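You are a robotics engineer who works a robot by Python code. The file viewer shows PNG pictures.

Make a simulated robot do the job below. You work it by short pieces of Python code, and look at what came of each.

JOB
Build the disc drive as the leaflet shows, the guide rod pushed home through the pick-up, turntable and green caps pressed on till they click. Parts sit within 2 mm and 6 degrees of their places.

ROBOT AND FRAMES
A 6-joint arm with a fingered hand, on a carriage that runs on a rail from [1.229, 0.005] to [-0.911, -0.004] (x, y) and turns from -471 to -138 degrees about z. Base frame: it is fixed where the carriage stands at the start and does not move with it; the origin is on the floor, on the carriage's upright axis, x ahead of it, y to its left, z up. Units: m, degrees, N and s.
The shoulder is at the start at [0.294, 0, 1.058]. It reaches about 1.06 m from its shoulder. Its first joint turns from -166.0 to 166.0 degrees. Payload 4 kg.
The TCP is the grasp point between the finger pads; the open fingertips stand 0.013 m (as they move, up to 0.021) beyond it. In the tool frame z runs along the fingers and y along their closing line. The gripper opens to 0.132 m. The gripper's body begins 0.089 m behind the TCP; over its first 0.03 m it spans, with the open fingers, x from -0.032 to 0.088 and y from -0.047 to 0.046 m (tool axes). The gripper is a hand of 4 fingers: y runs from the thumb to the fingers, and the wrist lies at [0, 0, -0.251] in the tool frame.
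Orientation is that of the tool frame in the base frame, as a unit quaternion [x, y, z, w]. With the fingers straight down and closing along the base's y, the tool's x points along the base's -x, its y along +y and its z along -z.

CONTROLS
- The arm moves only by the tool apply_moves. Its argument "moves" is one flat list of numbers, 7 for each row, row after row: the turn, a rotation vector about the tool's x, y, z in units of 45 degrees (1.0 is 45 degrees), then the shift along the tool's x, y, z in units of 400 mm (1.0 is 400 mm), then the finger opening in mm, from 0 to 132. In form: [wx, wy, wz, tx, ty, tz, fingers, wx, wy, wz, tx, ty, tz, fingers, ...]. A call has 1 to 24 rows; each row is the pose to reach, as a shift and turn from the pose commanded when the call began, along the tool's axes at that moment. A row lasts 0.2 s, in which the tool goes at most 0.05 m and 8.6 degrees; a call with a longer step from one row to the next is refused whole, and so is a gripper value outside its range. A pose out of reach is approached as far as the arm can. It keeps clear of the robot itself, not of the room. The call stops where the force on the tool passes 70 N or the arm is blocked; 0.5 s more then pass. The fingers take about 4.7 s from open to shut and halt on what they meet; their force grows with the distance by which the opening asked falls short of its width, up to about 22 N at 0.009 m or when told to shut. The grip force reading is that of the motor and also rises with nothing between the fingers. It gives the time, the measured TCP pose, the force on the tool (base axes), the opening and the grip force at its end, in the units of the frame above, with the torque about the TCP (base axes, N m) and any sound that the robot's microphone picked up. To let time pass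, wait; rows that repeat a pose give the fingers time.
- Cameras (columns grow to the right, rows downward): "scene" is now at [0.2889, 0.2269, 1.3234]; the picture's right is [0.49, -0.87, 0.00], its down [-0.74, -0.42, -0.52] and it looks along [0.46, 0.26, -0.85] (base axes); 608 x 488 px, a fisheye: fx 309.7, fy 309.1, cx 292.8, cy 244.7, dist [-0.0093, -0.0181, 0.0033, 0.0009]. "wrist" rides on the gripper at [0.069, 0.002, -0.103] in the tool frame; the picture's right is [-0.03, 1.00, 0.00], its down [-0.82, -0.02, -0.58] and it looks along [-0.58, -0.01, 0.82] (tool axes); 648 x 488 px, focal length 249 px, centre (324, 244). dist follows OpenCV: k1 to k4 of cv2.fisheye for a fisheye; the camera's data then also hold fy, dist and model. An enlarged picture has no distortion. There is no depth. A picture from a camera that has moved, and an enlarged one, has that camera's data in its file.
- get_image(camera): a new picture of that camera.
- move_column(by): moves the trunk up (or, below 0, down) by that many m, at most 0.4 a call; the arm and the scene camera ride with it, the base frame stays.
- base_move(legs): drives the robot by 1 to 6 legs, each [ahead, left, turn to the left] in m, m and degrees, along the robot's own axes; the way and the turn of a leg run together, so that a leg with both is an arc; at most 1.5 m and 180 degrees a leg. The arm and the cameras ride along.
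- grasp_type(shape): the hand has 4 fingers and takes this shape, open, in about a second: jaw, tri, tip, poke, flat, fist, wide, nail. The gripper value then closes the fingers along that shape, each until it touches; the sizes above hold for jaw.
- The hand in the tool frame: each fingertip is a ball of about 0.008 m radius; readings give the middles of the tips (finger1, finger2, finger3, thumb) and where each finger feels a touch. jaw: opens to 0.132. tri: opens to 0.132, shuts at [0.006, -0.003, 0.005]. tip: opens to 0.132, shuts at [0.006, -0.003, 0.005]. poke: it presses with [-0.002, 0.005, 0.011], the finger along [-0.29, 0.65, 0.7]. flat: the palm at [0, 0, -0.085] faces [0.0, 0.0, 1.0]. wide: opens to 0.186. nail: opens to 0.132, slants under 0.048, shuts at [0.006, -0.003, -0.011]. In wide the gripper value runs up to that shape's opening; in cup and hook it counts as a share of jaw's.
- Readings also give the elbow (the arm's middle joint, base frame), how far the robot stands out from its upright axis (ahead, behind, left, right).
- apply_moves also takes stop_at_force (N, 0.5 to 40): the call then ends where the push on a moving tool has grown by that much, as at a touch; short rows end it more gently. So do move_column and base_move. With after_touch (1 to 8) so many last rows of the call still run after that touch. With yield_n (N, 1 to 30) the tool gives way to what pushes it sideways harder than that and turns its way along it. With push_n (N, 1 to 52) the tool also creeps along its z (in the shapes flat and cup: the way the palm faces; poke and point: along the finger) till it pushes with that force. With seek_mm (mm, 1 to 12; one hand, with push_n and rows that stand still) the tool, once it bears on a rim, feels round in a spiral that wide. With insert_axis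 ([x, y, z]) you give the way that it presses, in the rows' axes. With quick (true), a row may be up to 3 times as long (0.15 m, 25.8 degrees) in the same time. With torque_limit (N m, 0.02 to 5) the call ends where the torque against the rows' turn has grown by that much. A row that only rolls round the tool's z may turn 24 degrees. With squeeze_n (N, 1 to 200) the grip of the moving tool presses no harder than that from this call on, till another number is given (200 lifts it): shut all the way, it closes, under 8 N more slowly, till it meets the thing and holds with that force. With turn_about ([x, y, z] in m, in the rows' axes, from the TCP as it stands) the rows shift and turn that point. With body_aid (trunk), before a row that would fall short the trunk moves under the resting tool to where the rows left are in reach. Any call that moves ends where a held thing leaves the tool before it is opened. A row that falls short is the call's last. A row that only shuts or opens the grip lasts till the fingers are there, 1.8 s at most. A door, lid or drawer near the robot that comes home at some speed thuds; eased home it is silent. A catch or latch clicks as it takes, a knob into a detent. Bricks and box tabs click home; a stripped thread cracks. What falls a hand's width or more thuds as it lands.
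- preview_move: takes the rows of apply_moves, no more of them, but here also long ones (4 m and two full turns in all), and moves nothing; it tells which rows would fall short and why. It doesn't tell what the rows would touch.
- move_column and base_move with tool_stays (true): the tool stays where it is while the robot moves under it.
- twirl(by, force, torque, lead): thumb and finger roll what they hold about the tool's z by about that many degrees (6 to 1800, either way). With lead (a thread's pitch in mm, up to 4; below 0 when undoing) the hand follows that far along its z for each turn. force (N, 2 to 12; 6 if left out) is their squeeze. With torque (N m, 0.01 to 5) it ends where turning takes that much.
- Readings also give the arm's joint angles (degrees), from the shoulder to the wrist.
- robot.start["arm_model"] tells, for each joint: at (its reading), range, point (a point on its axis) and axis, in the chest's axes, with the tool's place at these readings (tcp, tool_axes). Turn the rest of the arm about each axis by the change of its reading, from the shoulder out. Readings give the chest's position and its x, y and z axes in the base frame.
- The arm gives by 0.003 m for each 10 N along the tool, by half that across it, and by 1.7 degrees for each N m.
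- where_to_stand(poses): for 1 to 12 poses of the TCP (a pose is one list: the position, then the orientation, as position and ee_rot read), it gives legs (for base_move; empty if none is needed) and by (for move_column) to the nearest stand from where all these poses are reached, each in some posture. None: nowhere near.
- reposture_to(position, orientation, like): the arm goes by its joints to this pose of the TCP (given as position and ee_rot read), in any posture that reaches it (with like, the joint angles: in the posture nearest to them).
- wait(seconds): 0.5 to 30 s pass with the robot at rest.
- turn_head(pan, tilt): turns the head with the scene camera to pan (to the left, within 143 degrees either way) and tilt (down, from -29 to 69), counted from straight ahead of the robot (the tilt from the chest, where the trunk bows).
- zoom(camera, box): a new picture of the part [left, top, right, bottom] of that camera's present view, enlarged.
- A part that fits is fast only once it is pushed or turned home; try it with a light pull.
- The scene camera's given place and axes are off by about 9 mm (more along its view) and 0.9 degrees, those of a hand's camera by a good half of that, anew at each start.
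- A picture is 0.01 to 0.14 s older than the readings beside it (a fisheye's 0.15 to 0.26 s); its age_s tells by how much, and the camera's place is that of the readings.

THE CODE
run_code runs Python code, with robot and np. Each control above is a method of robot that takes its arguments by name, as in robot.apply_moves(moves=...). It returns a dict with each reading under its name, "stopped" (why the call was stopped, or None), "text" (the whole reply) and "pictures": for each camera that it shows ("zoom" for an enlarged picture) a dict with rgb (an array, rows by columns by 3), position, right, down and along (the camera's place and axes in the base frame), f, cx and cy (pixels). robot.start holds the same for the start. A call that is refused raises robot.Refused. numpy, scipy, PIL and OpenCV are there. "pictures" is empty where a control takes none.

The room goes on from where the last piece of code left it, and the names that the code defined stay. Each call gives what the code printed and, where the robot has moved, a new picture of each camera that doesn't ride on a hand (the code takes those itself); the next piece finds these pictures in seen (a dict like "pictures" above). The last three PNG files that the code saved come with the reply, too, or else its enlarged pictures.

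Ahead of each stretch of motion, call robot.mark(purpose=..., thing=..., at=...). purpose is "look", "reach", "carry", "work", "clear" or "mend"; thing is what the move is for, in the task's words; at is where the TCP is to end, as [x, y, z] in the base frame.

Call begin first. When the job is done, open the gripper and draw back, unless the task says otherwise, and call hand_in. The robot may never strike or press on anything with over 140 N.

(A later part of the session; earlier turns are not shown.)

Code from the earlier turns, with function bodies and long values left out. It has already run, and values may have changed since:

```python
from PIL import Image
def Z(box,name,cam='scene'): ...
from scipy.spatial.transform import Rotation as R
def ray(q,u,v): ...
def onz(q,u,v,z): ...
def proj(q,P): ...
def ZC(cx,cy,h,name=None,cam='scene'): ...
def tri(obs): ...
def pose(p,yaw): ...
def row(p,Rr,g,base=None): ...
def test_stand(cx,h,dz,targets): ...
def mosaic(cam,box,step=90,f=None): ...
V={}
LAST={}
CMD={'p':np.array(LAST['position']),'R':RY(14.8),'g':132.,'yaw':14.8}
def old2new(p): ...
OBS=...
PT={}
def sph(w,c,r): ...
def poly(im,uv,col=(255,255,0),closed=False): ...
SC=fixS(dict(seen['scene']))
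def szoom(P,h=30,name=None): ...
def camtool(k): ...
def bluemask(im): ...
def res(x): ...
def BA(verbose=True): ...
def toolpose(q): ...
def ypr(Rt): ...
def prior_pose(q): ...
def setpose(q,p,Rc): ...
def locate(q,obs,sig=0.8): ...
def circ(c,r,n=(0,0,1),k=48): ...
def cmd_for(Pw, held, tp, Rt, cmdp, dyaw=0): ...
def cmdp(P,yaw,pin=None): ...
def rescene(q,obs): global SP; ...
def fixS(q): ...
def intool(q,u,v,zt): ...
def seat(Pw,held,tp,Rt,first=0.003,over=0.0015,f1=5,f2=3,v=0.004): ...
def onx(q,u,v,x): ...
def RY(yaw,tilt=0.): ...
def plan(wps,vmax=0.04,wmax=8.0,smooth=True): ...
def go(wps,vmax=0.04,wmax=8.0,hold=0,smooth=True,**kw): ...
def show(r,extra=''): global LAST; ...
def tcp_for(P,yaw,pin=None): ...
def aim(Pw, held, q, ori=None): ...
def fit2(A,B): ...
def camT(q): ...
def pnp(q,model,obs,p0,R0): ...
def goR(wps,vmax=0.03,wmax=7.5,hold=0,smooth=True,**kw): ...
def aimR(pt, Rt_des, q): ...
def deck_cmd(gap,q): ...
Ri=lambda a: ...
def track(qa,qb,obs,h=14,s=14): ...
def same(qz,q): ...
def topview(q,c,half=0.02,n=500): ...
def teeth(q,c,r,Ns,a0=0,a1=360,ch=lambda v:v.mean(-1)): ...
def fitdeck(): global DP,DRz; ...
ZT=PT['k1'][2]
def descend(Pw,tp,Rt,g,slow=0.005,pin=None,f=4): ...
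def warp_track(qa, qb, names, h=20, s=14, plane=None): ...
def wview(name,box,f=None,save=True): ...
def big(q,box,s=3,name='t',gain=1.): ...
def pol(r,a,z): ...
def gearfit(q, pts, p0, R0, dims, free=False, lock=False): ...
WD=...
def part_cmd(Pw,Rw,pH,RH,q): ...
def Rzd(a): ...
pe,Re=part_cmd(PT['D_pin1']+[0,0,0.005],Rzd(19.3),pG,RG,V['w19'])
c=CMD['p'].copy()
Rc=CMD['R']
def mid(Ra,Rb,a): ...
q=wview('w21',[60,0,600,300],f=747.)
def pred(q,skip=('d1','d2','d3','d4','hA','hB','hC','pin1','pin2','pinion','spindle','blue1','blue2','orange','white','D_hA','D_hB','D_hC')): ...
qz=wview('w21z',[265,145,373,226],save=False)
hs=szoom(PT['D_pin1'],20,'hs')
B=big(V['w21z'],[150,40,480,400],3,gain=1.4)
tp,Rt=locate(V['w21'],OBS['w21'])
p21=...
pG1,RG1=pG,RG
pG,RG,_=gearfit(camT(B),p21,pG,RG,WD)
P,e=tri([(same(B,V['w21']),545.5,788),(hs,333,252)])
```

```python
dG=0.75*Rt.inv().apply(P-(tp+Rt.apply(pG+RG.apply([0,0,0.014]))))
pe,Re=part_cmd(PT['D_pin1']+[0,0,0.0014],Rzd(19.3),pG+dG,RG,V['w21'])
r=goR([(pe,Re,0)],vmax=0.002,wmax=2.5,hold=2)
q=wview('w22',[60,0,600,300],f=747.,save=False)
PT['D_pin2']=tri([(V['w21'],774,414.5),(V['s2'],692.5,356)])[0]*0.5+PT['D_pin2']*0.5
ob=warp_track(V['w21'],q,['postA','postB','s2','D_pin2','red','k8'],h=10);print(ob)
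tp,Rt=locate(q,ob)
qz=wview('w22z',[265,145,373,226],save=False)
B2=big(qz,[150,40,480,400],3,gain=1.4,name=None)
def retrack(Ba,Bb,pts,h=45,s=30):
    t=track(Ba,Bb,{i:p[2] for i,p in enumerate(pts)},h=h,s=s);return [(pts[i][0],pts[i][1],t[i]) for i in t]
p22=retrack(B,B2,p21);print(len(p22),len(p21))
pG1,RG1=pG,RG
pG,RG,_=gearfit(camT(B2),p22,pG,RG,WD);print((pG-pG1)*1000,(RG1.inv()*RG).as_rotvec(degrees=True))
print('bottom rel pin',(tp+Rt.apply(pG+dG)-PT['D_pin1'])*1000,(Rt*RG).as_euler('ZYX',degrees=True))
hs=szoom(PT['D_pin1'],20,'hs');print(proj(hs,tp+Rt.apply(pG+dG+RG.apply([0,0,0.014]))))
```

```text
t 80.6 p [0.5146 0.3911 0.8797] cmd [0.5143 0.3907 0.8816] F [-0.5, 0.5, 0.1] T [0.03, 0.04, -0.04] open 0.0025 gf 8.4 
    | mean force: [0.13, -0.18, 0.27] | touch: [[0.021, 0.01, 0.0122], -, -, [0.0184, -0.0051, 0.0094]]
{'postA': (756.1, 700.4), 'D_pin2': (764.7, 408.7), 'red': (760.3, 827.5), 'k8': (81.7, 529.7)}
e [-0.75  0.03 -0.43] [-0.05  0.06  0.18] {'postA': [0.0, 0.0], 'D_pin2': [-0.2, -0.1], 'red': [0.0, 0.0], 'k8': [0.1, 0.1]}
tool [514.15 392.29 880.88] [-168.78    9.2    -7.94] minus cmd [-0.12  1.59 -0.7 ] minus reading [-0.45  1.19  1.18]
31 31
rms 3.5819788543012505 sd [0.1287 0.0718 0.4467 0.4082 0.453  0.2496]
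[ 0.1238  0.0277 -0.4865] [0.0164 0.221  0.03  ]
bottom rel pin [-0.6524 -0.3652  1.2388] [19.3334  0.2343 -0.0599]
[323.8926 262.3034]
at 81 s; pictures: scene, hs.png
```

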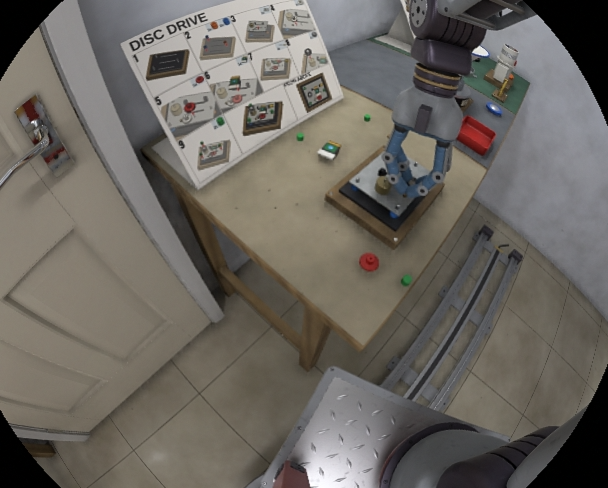

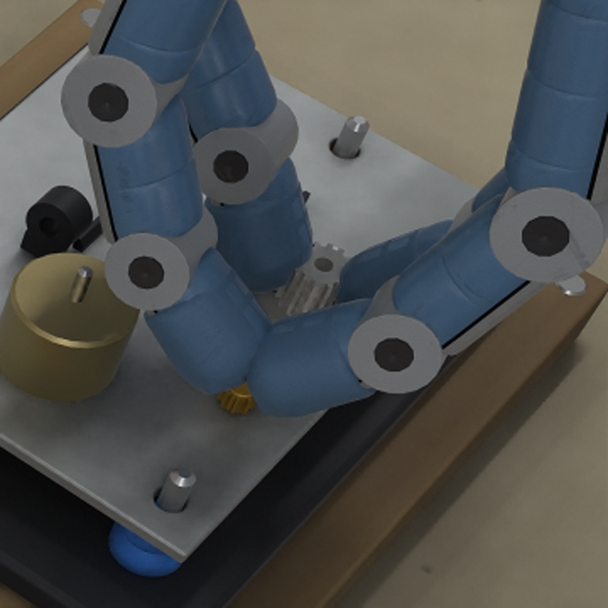

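```python
c=CMD['p'].copy();Rc=CMD['R'];d=np.array([0.0007,0.00035,0])
r=goR([(c+d-[0,0,0.0004],Rc,0),(c+d-[0,0,0.0158],Rc,0)],vmax=0.0012,smooth=False,stop_at_force=2.5)
print((CMD['p']-c)*1000)
qz=wview('w23z',[265,145,373,226])
hs=szoom(PT['D_pin1'],20,'hs')
```

```text
t 84.3 p [0.5138 0.3925 0.867 ] cmd [0.515  0.3911 0.8689] F [-0.3, -0.4, 0.4] T [-0.02, -0.02, 0.01] open 0.0025 gf 8.3 STOP stopped in row 14: the force on the tool changed by as much as was asked; the commanded pose now lies on the row's line, as far along as the tool got
    | touch: [[0.0203, 0.0101, 0.0115], -, -, [0.0182, -0.0059, 0.009]] | stopped in row 14: the force on the tool changed by as much as was asked; the commanded pose now lies on the row's line, as far along as the tool got
[  0.7      0.35   -12.6914]
at 84 s; pictures: scene, w23z.png, hs.png
```

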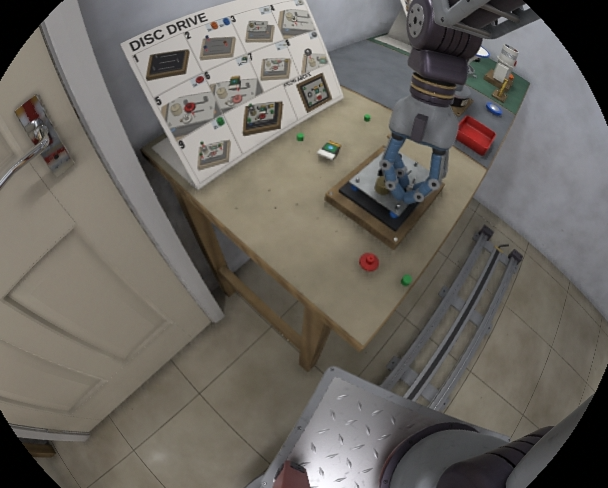

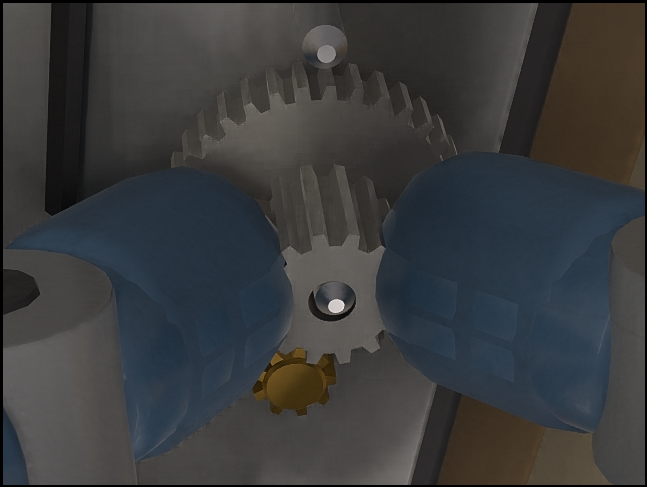

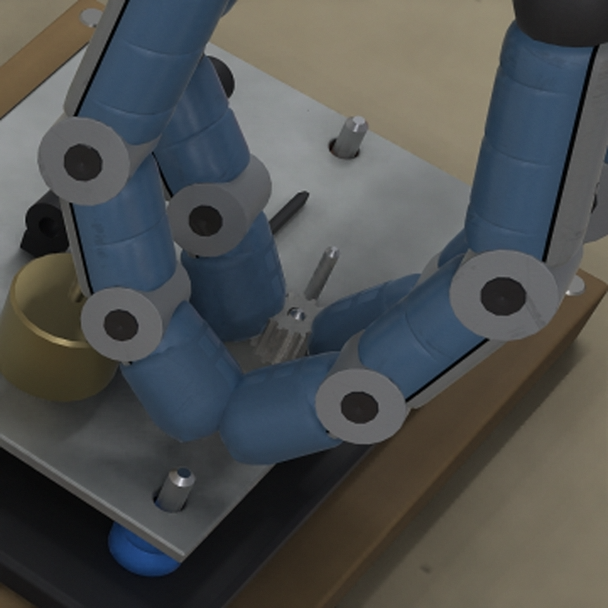

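```python
for h in [0.008,0.0083,0.0086,0.0089,0.0092]: print(h,[teeth(V[k],np.r_[PT['red'][:2],ZT+h],0.0144,[44],ch=lambda v:v[...,0]-v[...,1])[1:] for k in ['w2','w3','w7']])
c=CMD['p'].copy();Rc=CMD['R']
robot.mark(purpose='clear',thing='white gear',at=list(map(float,c+[0,0,0.03])))
r=goR([(c,Rc,18)])
r=goR([(c+[0,0,0.028],Rc,20)],vmax=0.012)
PR=np.r_[PT['red'][:2],ZT+0.0178];o=(-168,10)
print(robot.preview_move(moves=row(cmdp(PR+[0,0,0.05],o),RY(*o),20)+row(cmdp(PR-[0,0,0.003],o),RY(*o),20))['text'])
```

```text
0.008 [(np.float64(2.42), np.float64(15.4)), (np.float64(2.44), np.float64(9.4)), (np.float64(2.57), np.float64(0.9))]
0.0083 [(np.float64(2.44), np.float64(19.1)), (np.float64(2.5), np.float64(15.2)), (np.float64(2.46), np.float64(4.5))]
0.0086 [(np.float64(2.45), np.float64(20.7)), (np.float64(2.53), np.float64(18.4)), (np.float64(2.42), np.float64(7.9))]
0.0089 [(np.float64(2.47), np.float64(20.2)), (np.float64(2.56), np.float64(18.4)), (np.float64(2.39), np.float64(9.9))]
0.0092 [(np.float64(2.48), np.float64(17.6)), (np.float64(2.59), np.float64(15.7)), (np.float64(2.35), np.float64(9.4))]
t 85.6 p [0.5136 0.3923 0.8672] cmd [0.515  0.3911 0.8689] F [-0.8, -1.5, 1.1] T [0.04, -0.04, 0.02] open 0.0172 gf 0.0 
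    | mean force: [0.29, -0.36, 0.74] | touch: [-, -, -, [0.0237, -0.0193, 0.0122]]
t 86.7 p [0.5141 0.3923 0.8927] cmd [0.515  0.3911 0.8969] F [0.1, -0.4, -0.3] T [0.0, 0.01, 0.01] open 0.0214 gf 0.1 
every row is in reach
fingertips at the last pose, as now bent (base frame): [[0.403, 0.354, 0.814], [0.368, 0.347, 0.82], [0.361, 0.382, 0.82], [0.396, 0.389, 0.814]]
at 87 s; pictures: scene
```

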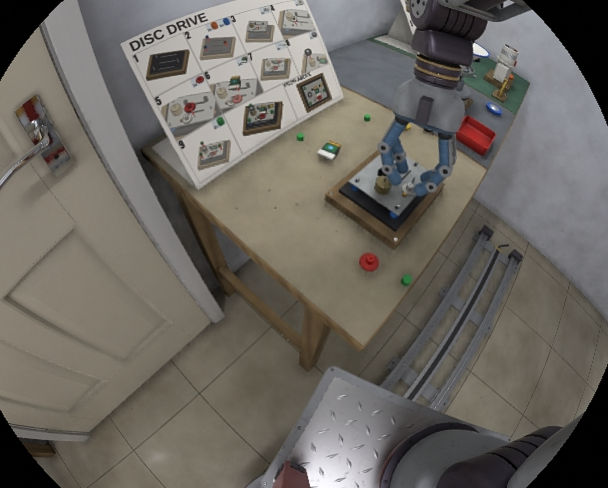

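```python
q=wview('w24',[150,0,440,260]);pred(q)
robot.mark(purpose='reach',thing='red gear',at=list(map(float,tcp_for(PR,o))))
c=CMD['p'].copy()
r=goR([(c+[-0.04,-0.008,0.008],mid(Rc,RY(*o),0.4),20),(cmdp(PR+[0.012,0.002,0.05],o),RY(*o),20),(cmdp(PR+[0,0,0.014],o),RY(*o),20)],vmax=0.022,hold=2)
q=wview('w25',[60,0,600,300],f=747.);pred(q)
V['s3']=fixS(mosaic('scene',[345,140,445,240],f=2600.));Image.fromarray(V['s3']['rgb']).save('hs.png')
```

```text
{'g1': (1327, 1518), 'k1': (550, 1453), 'postA': (973, 1326), 'postB': (234, 1284), 's1': (1097, 1366), 's2': (132, 1316), 'r3a': (247, 1026), 'r3b': (46, 83), 'D_d1': (1031, 1356), 'D_d2': (175, 1309), 'D_spindle': (602, 1297), 'D_pin1': (999, 988), 'D_pin2': (988, 756), 'D_pinion': (967, 1083)}
t 88.8 p [0.3823 0.3668 0.8387] cmd [0.3833 0.3668 0.8419] F [-0.8, 1.0, 0.6] T [-0.01, 0.0, 0.01] open 0.0214 gf 0.0 
    | mean force: [0.19, 0.06, -0.44]
{'g1': (1150, 494), 'k1': (328, 325), 'k5': (374, 765), 'k6': (708, 589), 'red': (779, 537), 's1': (945, 137)}
at 89 s; pictures: scene, w24.png, w25.png, hs.png
```

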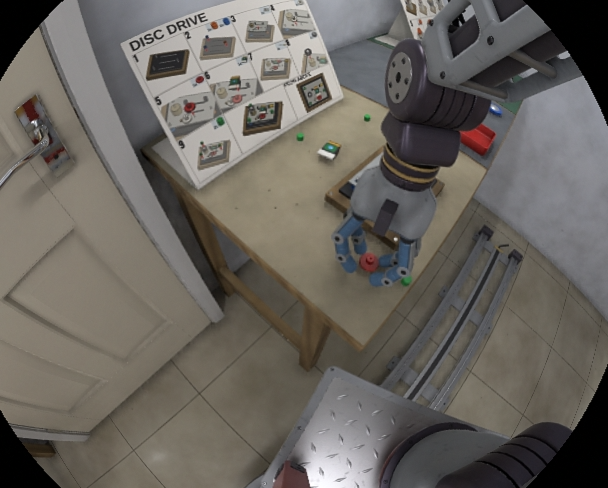

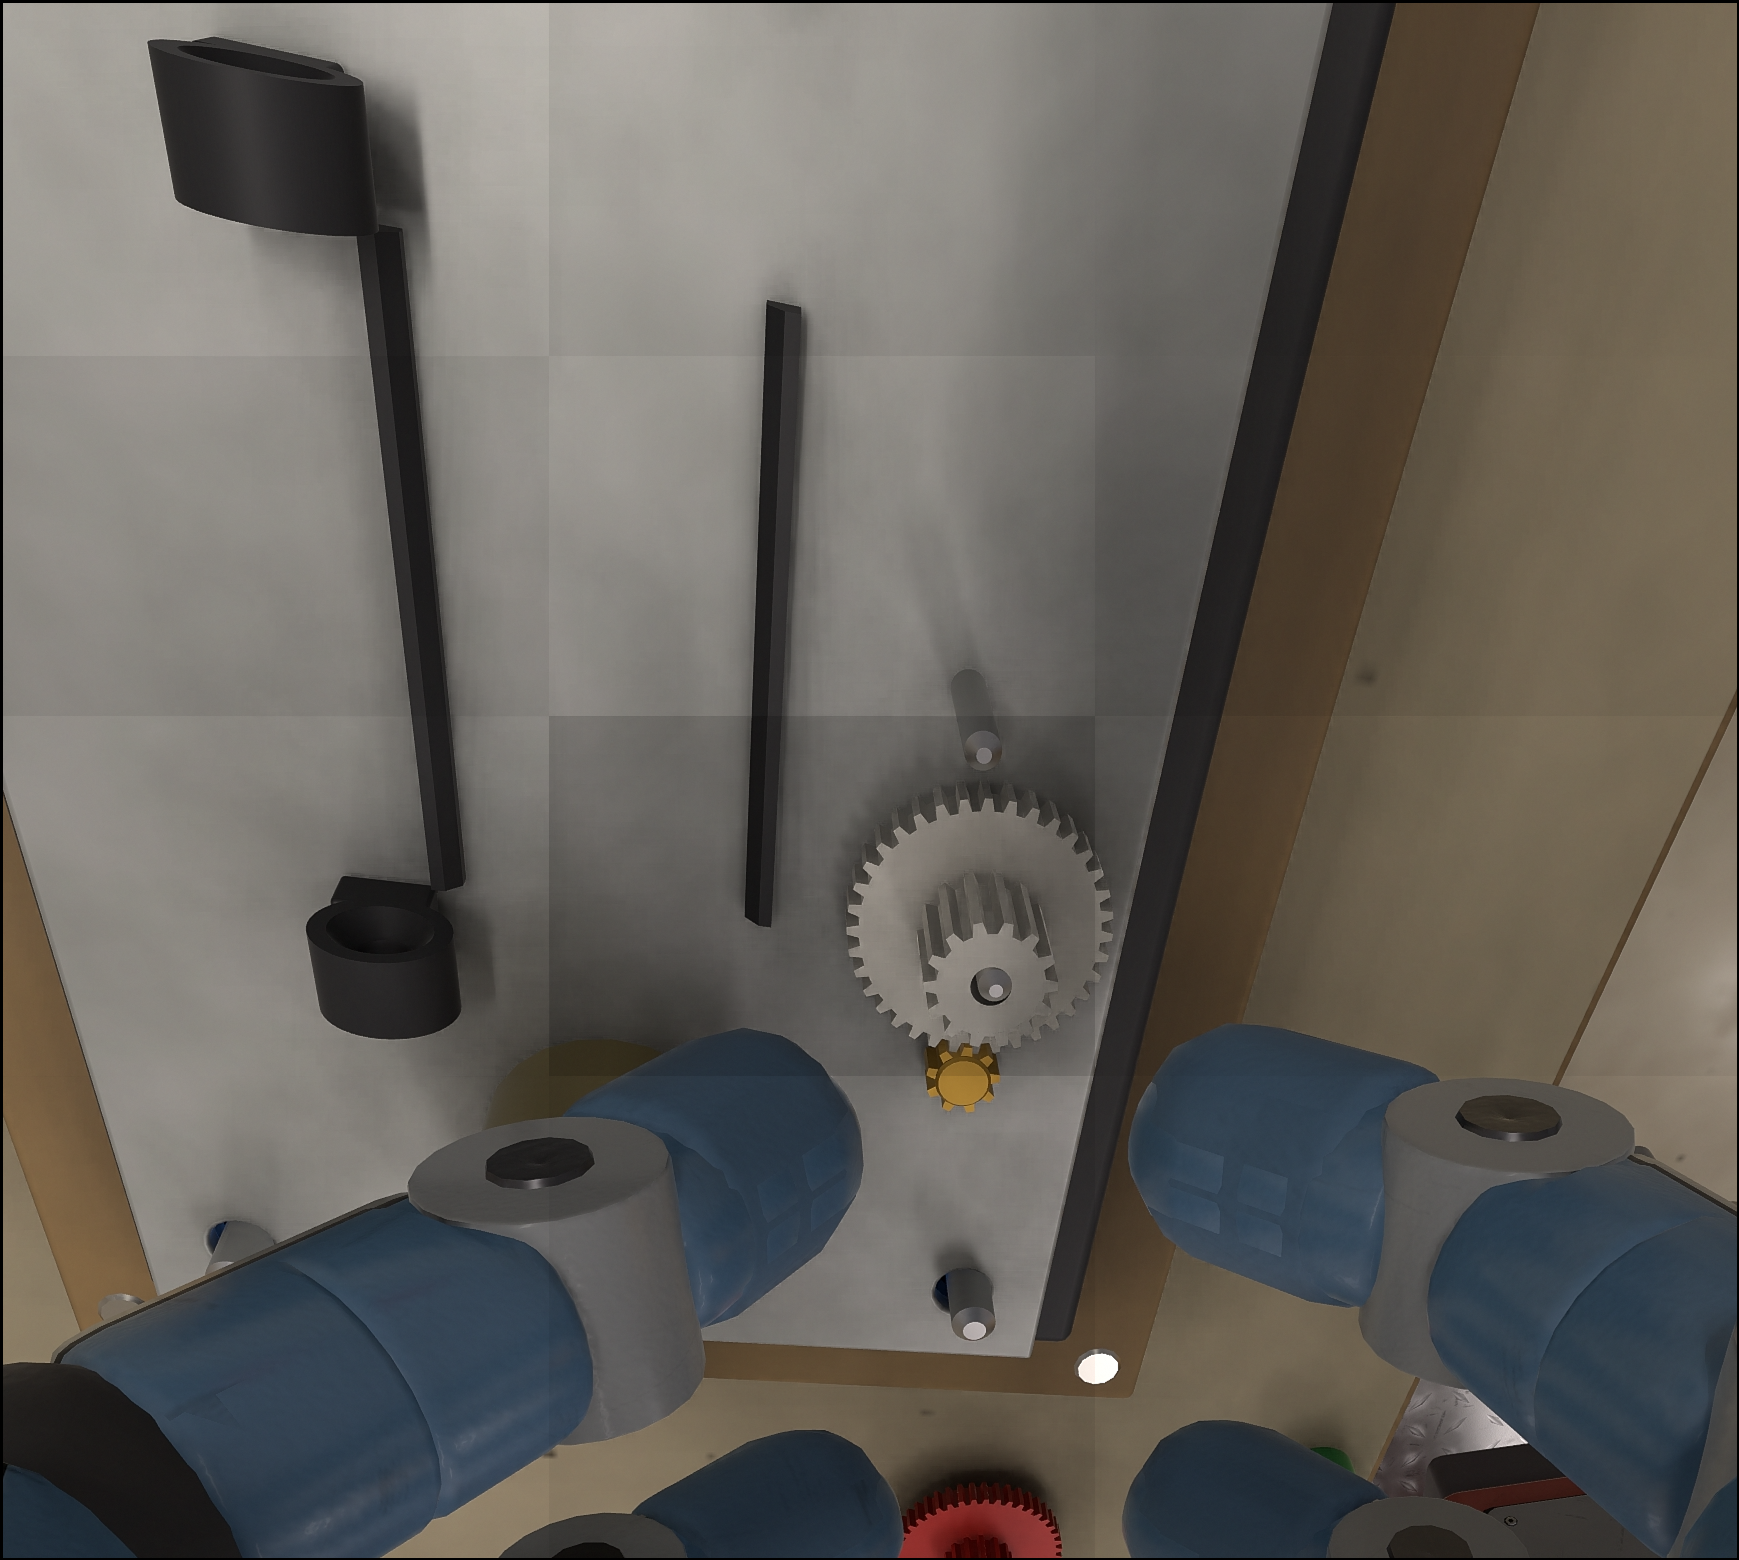

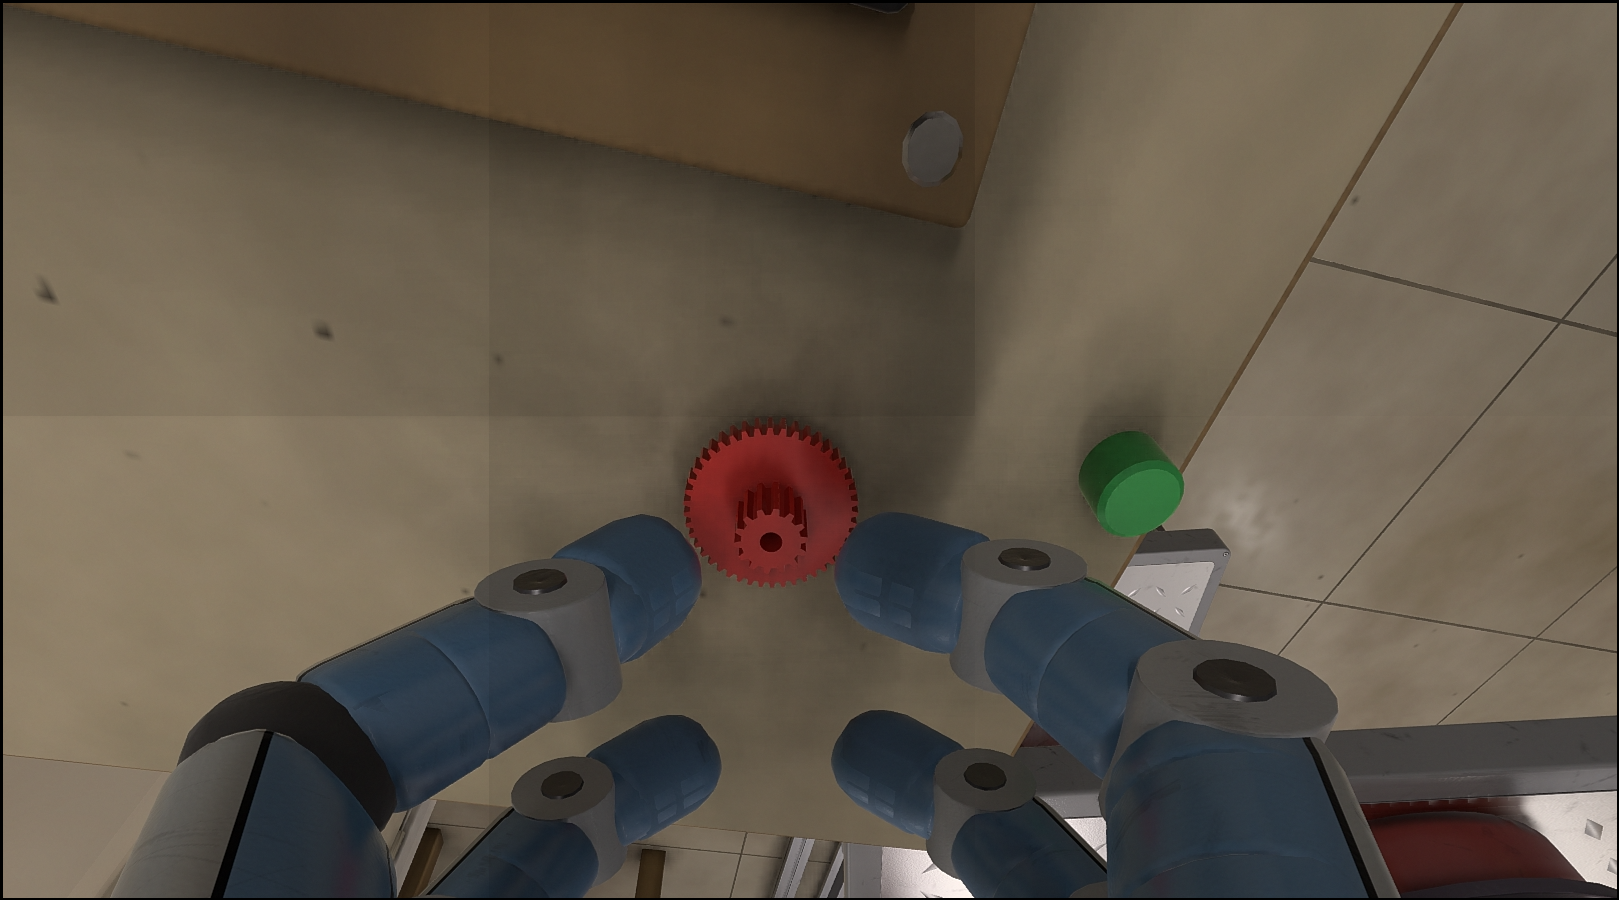

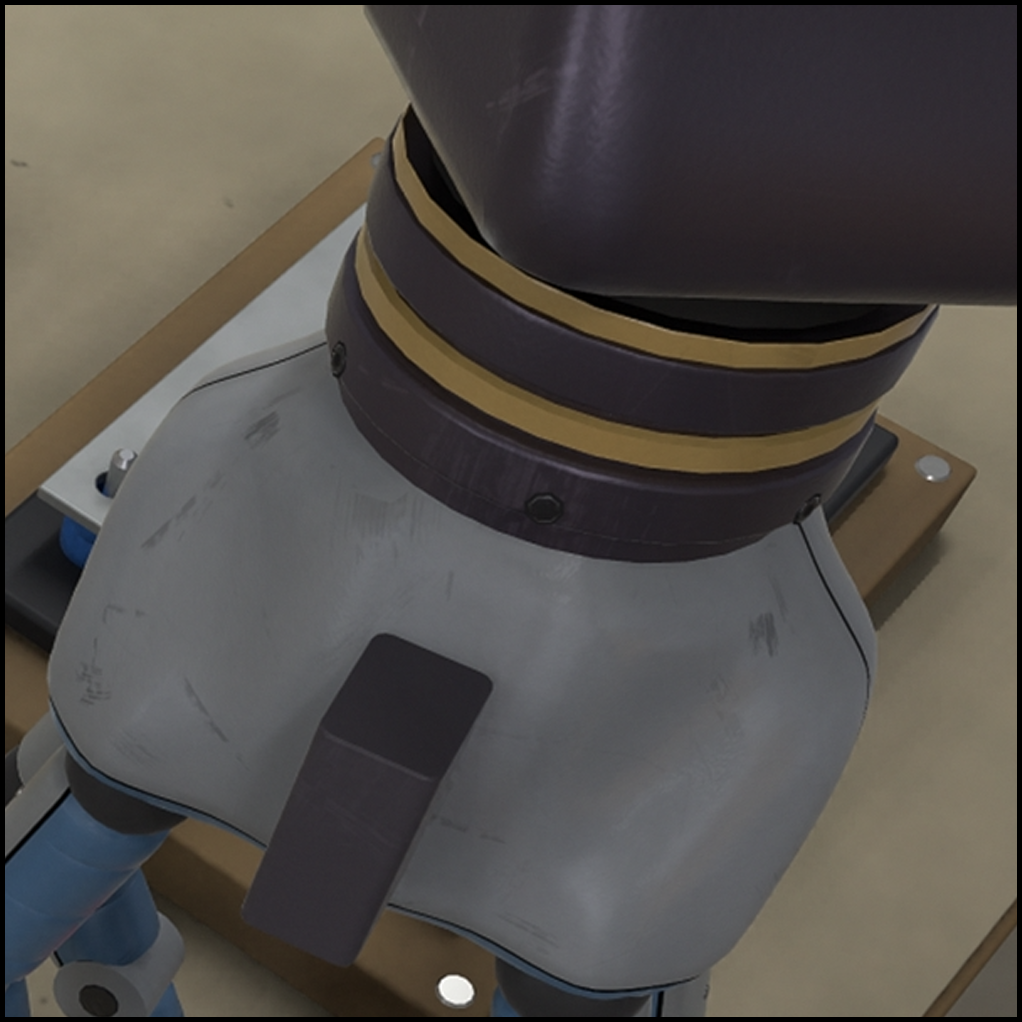

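```python
OBS['w24']=dict(postA=(974.5,1331),s1=(1098,1368.5),k1=(549,1453))
OBS['w25']=dict(s1=(934,149),k1=(323,332),red=(771,542),g1=(1143,501))
OBS['w24']['k9']=(1367,677);OBS['w21']['k9']=(968.5,387);OBS['w5']['k9']=(956,396);OBS['s2']['k9']=(778,650.5)
OBS['w25']['k10']=(1355,200);OBS['w5']['k11']=(1298,626.5);OBS['w4']['k11']=(1266,491.5)
OBS['w25']['k12']=(727,322);OBS['w24']['k12']=(926,1412);OBS['w2']['k12']=(1121,155);OBS['w5']['k12']=(117,131);OBS['w7']['k12']=(510,480)
OBS['w25']['k13']=(498,359);OBS['w24']['k13']=(712,1456);OBS['w2']['k13']=(891,183);OBS['w7']['k13']=(409,309);OBS['w3']['k13']=(892,201)
BA(False)
SP={k:V['s2'][k] for k in ['position','right','down','along']};SC.update(SP)
locate(V['w24'],{k:v for k,v in OBS['w24'].items()})
DOBS=[(V['w24'],dict(pin1=(996,991),pin2=(984,755.5),pinion=(963,1083),d1=(1030,1357)))];fitdeck()
del OBS['w25']['k10']
tp,Rt=locate(V['w25'],OBS['w25']);OFF=tp-CMD['p'];ZT=PT['k1'][2]
print(PT['red'][2]-ZT)
PIN=np.array([0.0181,0.0006,0.005])
r=descend(PT['red']-[0,0,0.0008],tp,Rt,16,slow=0.004,f=3)
q=wview('w26',[60,0,600,300],f=747.,save=False)
ob=warp_track(V['w25'],q,['k1','k12','k13','red'],h=14);ob.update(warp_track(V['w25'],q,['s1'],h=50));print(ob)
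tp,Rt=locate(q,ob);print((tp+Rt.apply(PIN)-PT['red'])*1000)
qz=same(wview('w26z',[265,140,373,221],save=False),q)
B=big(qz,[130,30,510,420],3,gain=1.6)
```

```text
scene [ 3.   -3.35 25.51] [-0.19  0.18  0.42]
wrist [1.25 2.45 2.71] [-0.21  0.73 -0.04]
e [-0.16  0.18 -0.75] [-0.    0.21  0.07] {'postA': [-0.1, -0.3], 's1': [-0.1, -0.4], 'k1': [0.3, 0.2], 'k9': [0.0, 0.1], 'k12': [0.3, 0.5], 'k13': [-0.4, -0.0]}
tool [514.42 393.79 893.33] [-168.83    9.33   -7.95] minus cmd [-0.56  2.74 -3.56] minus reading [0.32 1.49 0.63]
deck [485.1495 427.9802 844.6726] 0.20699157311510474 rel posts [-0.5879  0.5847 -7.7468] [ 0.  -1.9 -0.7  1.1  1.6  0.6 -0.9  0.   0.2]
e [ 1.07 -0.89 -0.29] [ 0.11 -0.01 -0.03] {'s1': [0.2, -0.0], 'k1': [-0.2, -0.3], 'red': [0.4, 0.6], 'g1': [-0.5, -0.2], 'k12': [-0.3, -0.7], 'k13': [0.4, 0.6]}
tool [382.11 368.52 837.88] [-167.76    9.68   -2.27] minus cmd [-1.22  1.73 -4.06] minus reading [-0.19  1.72 -0.82]
0.01787014565480094
delta [  0.3271   0.1351 -10.4544]
t 90.0 p [0.3824 0.3674 0.828 ] cmd [0.3837 0.3669 0.8315] F [-0.7, -0.7, -0.2] T [0.03, -0.05, 0.0] open 0.0169 gf 0.0 
{'k1': (294.2, 354.7), 'k12': (724.0, 343.0), 'k13': (481.3, 383.7), 'red': (768.7, 576.5), 's1': (948.4, 163.7)}
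e [-1.02 -0.08  0.91] [ 0.09 -0.01  0.04] {'k1': [-0.3, -0.2], 'k12': [-0.4, 0.4], 'k13': [-0.1, -0.2], 'red': [2.4, 0.0], 's1': [-0.4, 0.1]}
tool [382.06 368.5  828.01] [-167.76    9.57   -2.25] minus cmd [-1.6   1.57 -3.48] minus reading [-0.34  1.1   0.01]
[-0.3588 -0.1493 -0.1816]
at 90 s; pictures: scene, t.png
```

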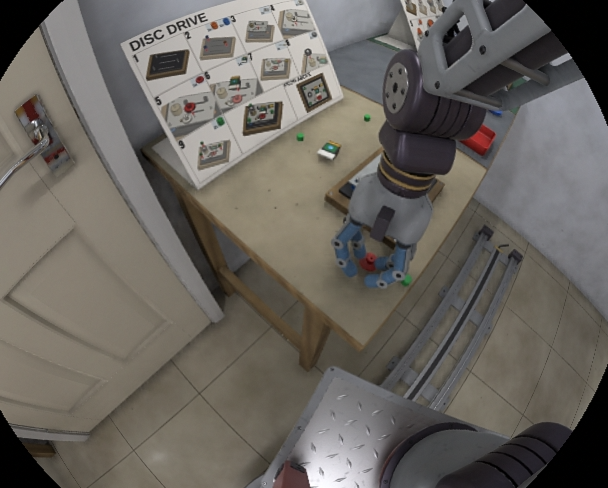

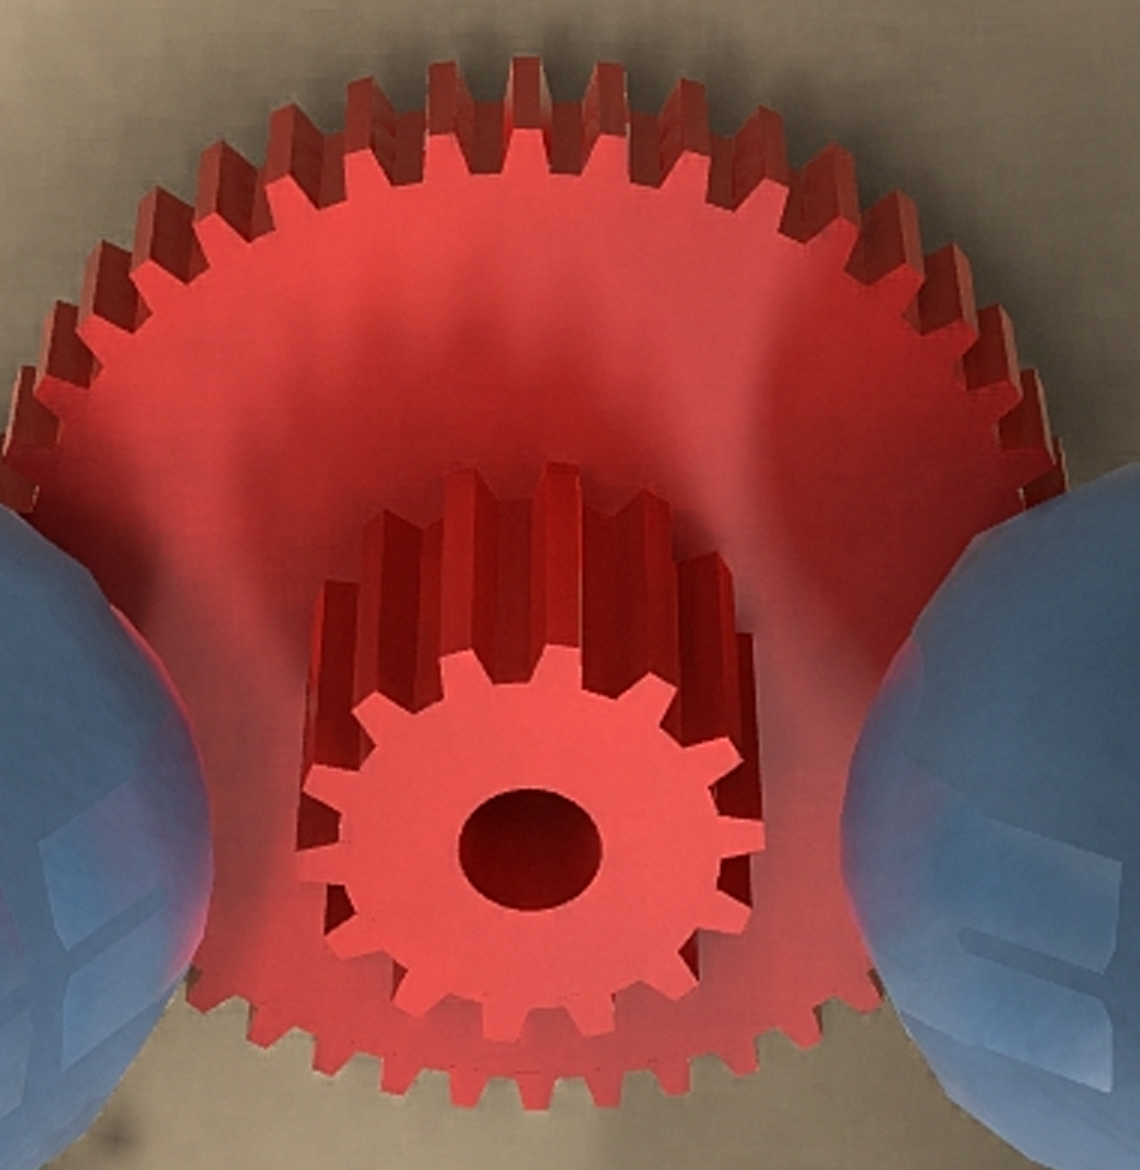

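```python
S=360/44;Q=360/14
p26=[('wt',k*S,uv) for k,uv in [(1,(527,128)),(0,(613,135)),(-1,(698,153)),(-2,(777,182)),(-3,(848,223)),(-4,(913,273)),(-5,(970,330)),(2,(440,133)),(3,(358,151)),(4,(279,179)),(5,(205,218)),(6,(140,267)),(7,(85,323)),(23,(536,1109)),(22,(464,1106)),(24,(608,1106)),(21,(394,1094)),(25,(678,1094)),(20,(323,1074)),(26,(746,1074))]]
p26+=[('wb',k*S,uv) for k,uv in [(1,(526,57)),(0,(611,63)),(-1,(693,80)),(2,(443,61)),(3,(361,79)),(4,(283,107)),(-2,(770,109))]]
p26+=[('pt',k*Q,uv) for k,uv in [(0,(563,645)),(1,(456,652)),(-1,(662,677)),(2,(365,700)),(7,(501,1039)),(8,(598,1033)),(6,(408,1010)),(9,(686,990))]]+[('pb',0,(563,461)),('pb',Q,(460,468)),('h',0,(530.5,849.5))]
B26=B
pg,Rg,RDm=gearfit(B,p26,np.r_[PT['red'][:2],ZT],Rzd(2.4),[0.015,0.006,0.0048,0.0088,PT['red'][2]-ZT,0],free=True,lock=True);print(pg,Rg.as_euler('ZYX',degrees=True),RDm*1000)
pG0,RG0=Rt.inv().apply(pg-tp),Rt.inv()*Rg
r=goR([(CMD['p']+[0.0003,0,-0.0011],CMD['R'],16)],vmax=0.0006,stop_at_force=2.5)
r=goR([(CMD['p'],CMD['R'],0)],hold=2,squeeze_n=6)
print(r['fingertips'])
q=wview('w27',[60,0,600,300],f=747.,save=False)
ob=warp_track(V['w25'],q,['k1','k12','k13'],h=14);ob.update(warp_track(V['w25'],q,['s1'],h=50))
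tp,Rt=locate(q,ob);print((tp+Rt.apply(PIN)-PT['red'])*1000)
qz=same(wview('w27z',[265,140,373,221],save=False),q)
B=big(qz,[130,30,510,420],3,gain=1.6)
```

```text
rms 1.1644346365763012 sd [0.0147 0.007  0.0012 0.0001 0.0001 0.1175]
[0.3992 0.3721 0.8023] [2.2743 0.     0.    ] [14.9333  5.9911  4.8491  8.9233 17.8701  0.0258]
t 91.2 p [0.3835 0.3678 0.8278] cmd [0.384  0.3669 0.8304] F [-1.5, 0.9, -0.5] T [0.0, -0.03, 0.0] open 0.0151 gf 0.1 
t 92.9 p [0.3834 0.3678 0.8279] cmd [0.384  0.3669 0.8304] F [0.1, 0.2, 0.5] T [0.02, -0.01, 0.0] open 0.0076 gf 5.4 
    | mean force: [0.34, 0.0, 0.8] | touch: [[0.0214, 0.0134, 0.0133], -, -, [0.0171, -0.0134, 0.0132]]
[[0.0184, 0.0141, 0.005], [-0.018, 0.0058, 0.0032], [-0.0188, -0.0067, 0.0041], [0.0184, -0.0133, 0.0051]]
e [0.   0.37 0.28] [ 0.05 -0.02  0.01] {'k1': [-0.2, 0.2], 'k12': [-0.8, -0.1], 'k13': [0.6, -0.1], 's1': [0.2, 0.1]}
tool [382.99 368.19 826.97] [-167.78    9.69   -2.32] minus cmd [-0.97  1.27 -3.42] minus reading [-0.41  0.39 -0.93]
[ 0.5483 -0.475  -1.261 ]
at 93 s; pictures: scene, t.png
```

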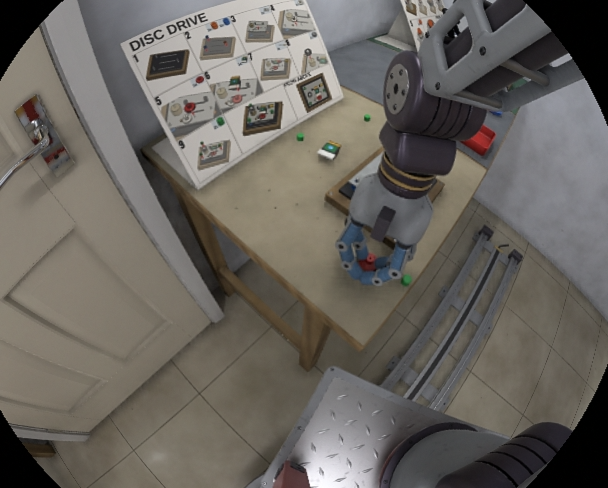

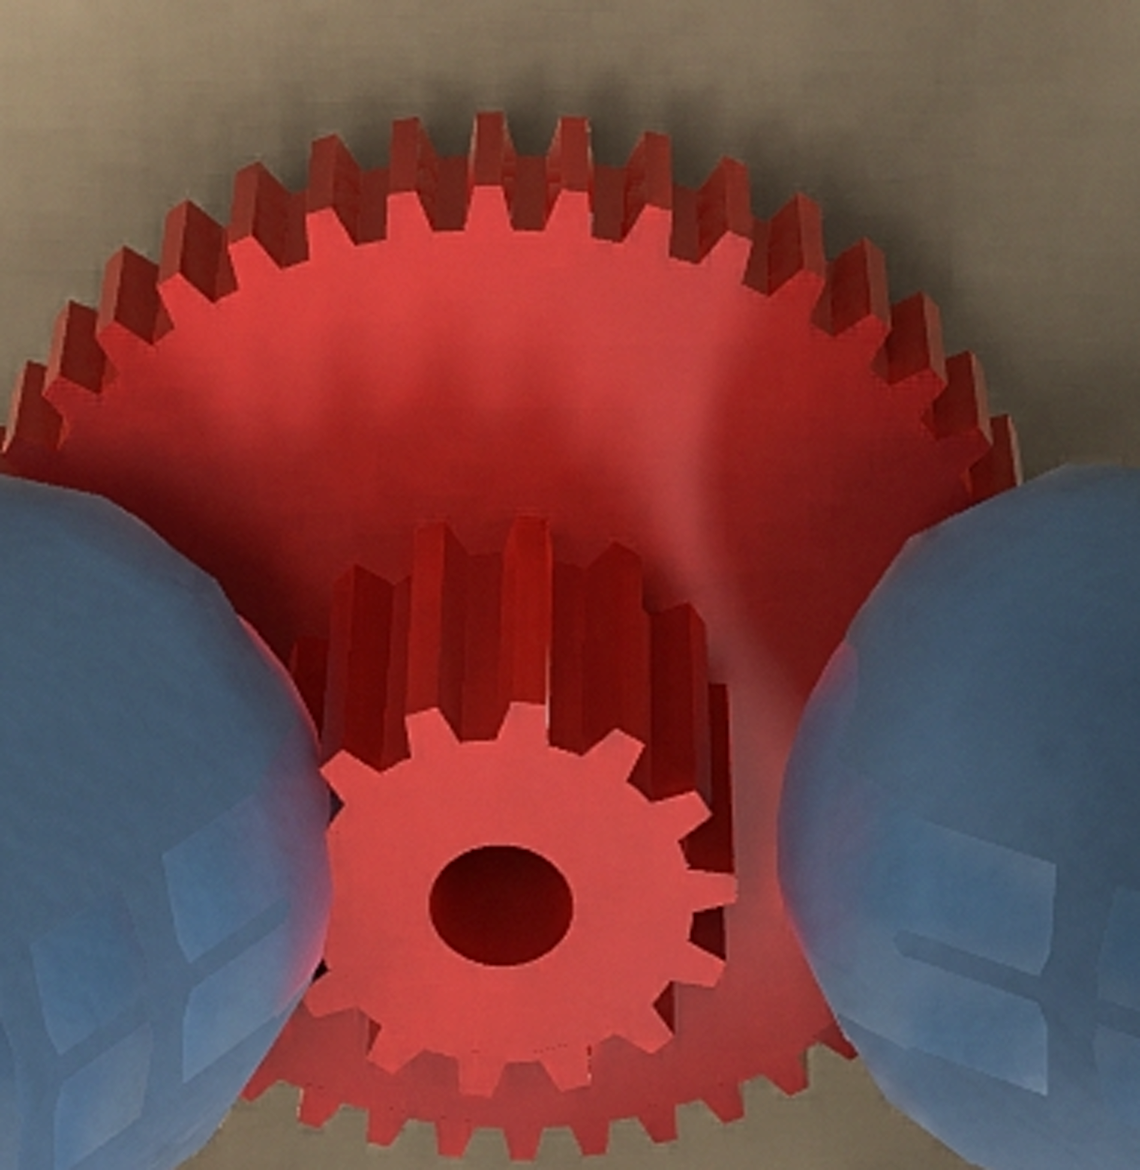

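```python
r=goR([(CMD['p'],CMD['R'],0)],hold=3,squeeze_n=13)
print(r['fingertips'])
qz=same(wview('w28z',[265,140,373,221],save=False),V['w27'])
B=big(qz,[130,30,510,420],2,gain=1.6)
```

```text
t 93.8 p [0.3834 0.3678 0.8279] cmd [0.384  0.3669 0.8304] F [-0.1, -0.1, 0.1] T [0.01, -0.01, 0.02] open 0.0072 gf 12.7 
    | mean force: [0.02, 0.25, 0.48] | touch: [[0.0209, 0.0126, 0.0145], -, -, [0.016, -0.014, 0.0143]]
[[0.0184, 0.0141, 0.005], [-0.018, 0.005, 0.0045], [-0.0188, -0.0067, 0.0041], [0.0181, -0.013, 0.0046]]
at 94 s; pictures: scene, t.png
```

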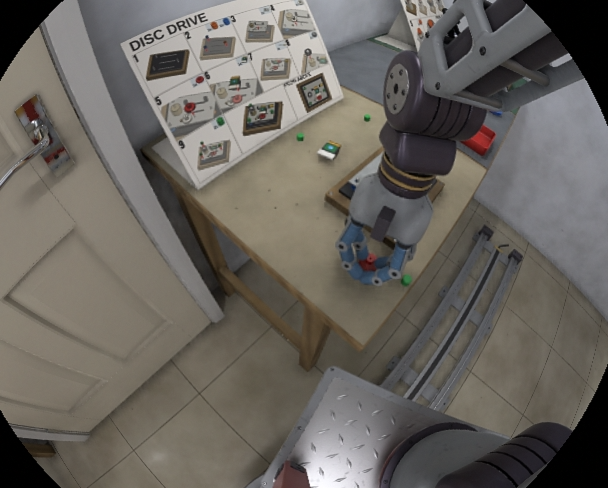

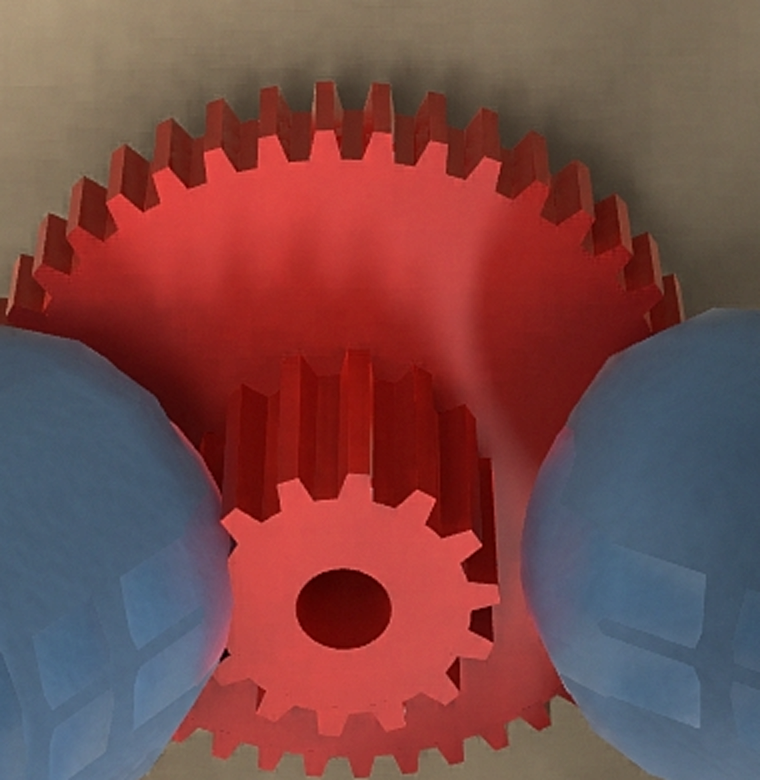

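```python
r=goR([(CMD['p']+[-0.0004,0,0.0006],CMD['R'],0)],hold=4,squeeze_n=8)
print(r['fingertips'])
qz=wview('w28z',[265,140,373,221],save=False)
B=big(qz,[130,30,510,420],2,gain=1.6)
```

```text
t 95.1 p [0.3823 0.3688 0.8259] cmd [0.3836 0.3669 0.831 ] F [-0.1, -0.6, -0.3] T [0.01, 0.01, 0.0] open 0.0066 gf 8.2 
    | mean force: [-0.15, -0.02, 0.8] | touch: [[0.0214, 0.0137, 0.0141], -, -, [0.017, -0.0142, 0.0138]]
[[0.0182, 0.0144, 0.0063], [-0.018, 0.005, 0.0045], [-0.0188, -0.0067, 0.0041], [0.0181, -0.013, 0.0046]]
at 95 s; pictures: scene, t.png
```

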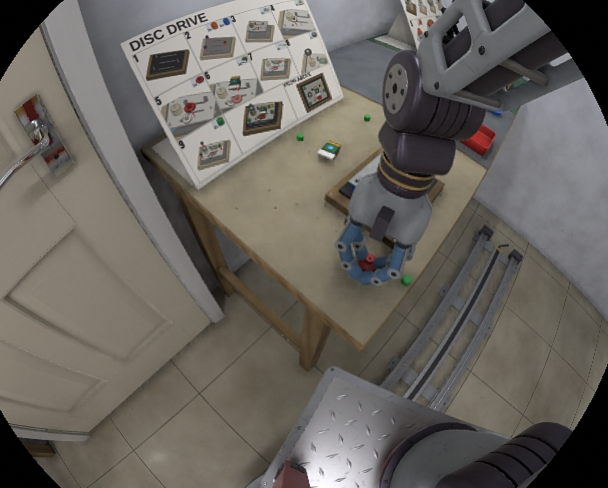

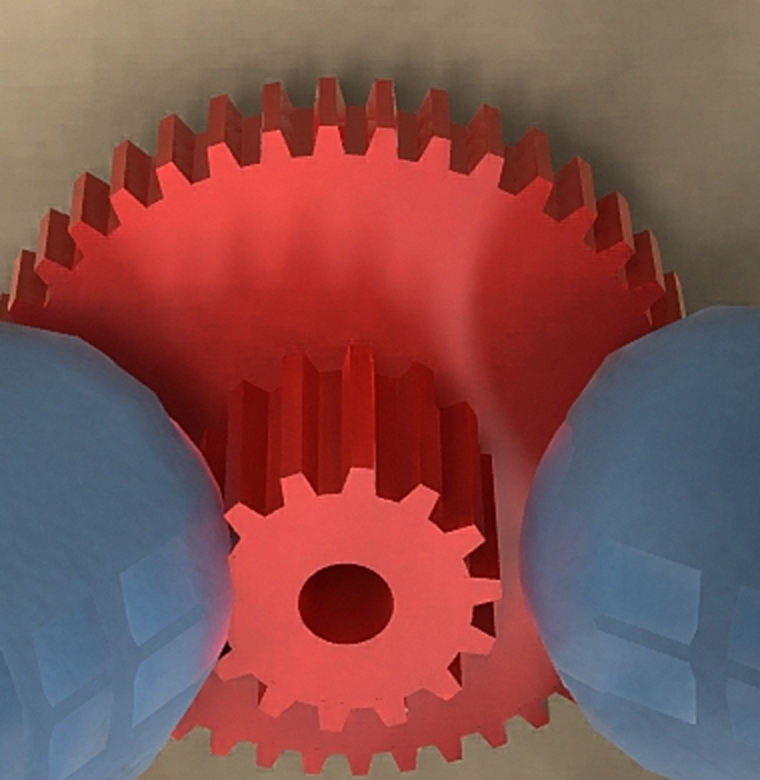

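```python
robot.mark(purpose='mend',thing='red gear (regrip its pinion)',at=list(map(float,LAST['position'])))
r=goR([(CMD['p']+[-0.0002,0,0.0003],CMD['R'],15)],hold=1)
print(r['fingertips'])
def lookred():
    global tp,Rt
    q=wview('w27',[60,0,600,300],f=747.,save=False)
    ob=warp_track(V['w25'],q,['k1','k12','k13'],h=14);ob.update(warp_track(V['w25'],q,['s1'],h=50));ob.update(warp_track(V['w25'],q,['g1'],h=45))
    tp,Rt=locate(q,ob);print((tp+Rt.apply(PIN)-PT['red'])*1000)
    return same(wview('w27z',[265,140,373,221],save=False),q)
qz=lookred();B=big(qz,[130,30,510,420],2,gain=1.6)
```

```text
t 96.3 p [0.3817 0.3692 0.8275] cmd [0.3834 0.3669 0.8313] F [0.0, -0.1, -0.6] T [-0.01, 0.0, 0.01] open 0.015 gf 0.0 
[[0.0183, 0.0159, 0.005], [-0.0181, 0.0164, 0.0055], [-0.0182, -0.0148, 0.0044], [0.0176, -0.0157, 0.0052]]
e [-0.8  -0.49 -0.06] [ 0.02 -0.02 -0.02] {'k1': [-0.0, 0.1], 'k12': [0.1, -0.3], 's1': [0.0, 0.2]}
tool [382.33 368.91 828.43] [-167.76    9.6    -2.44] minus cmd [-1.03  1.99 -2.86] minus reading [ 0.63 -0.29  0.93]
[-0.0971  0.2322  0.2187]
at 96 s; pictures: scene, t.png
```

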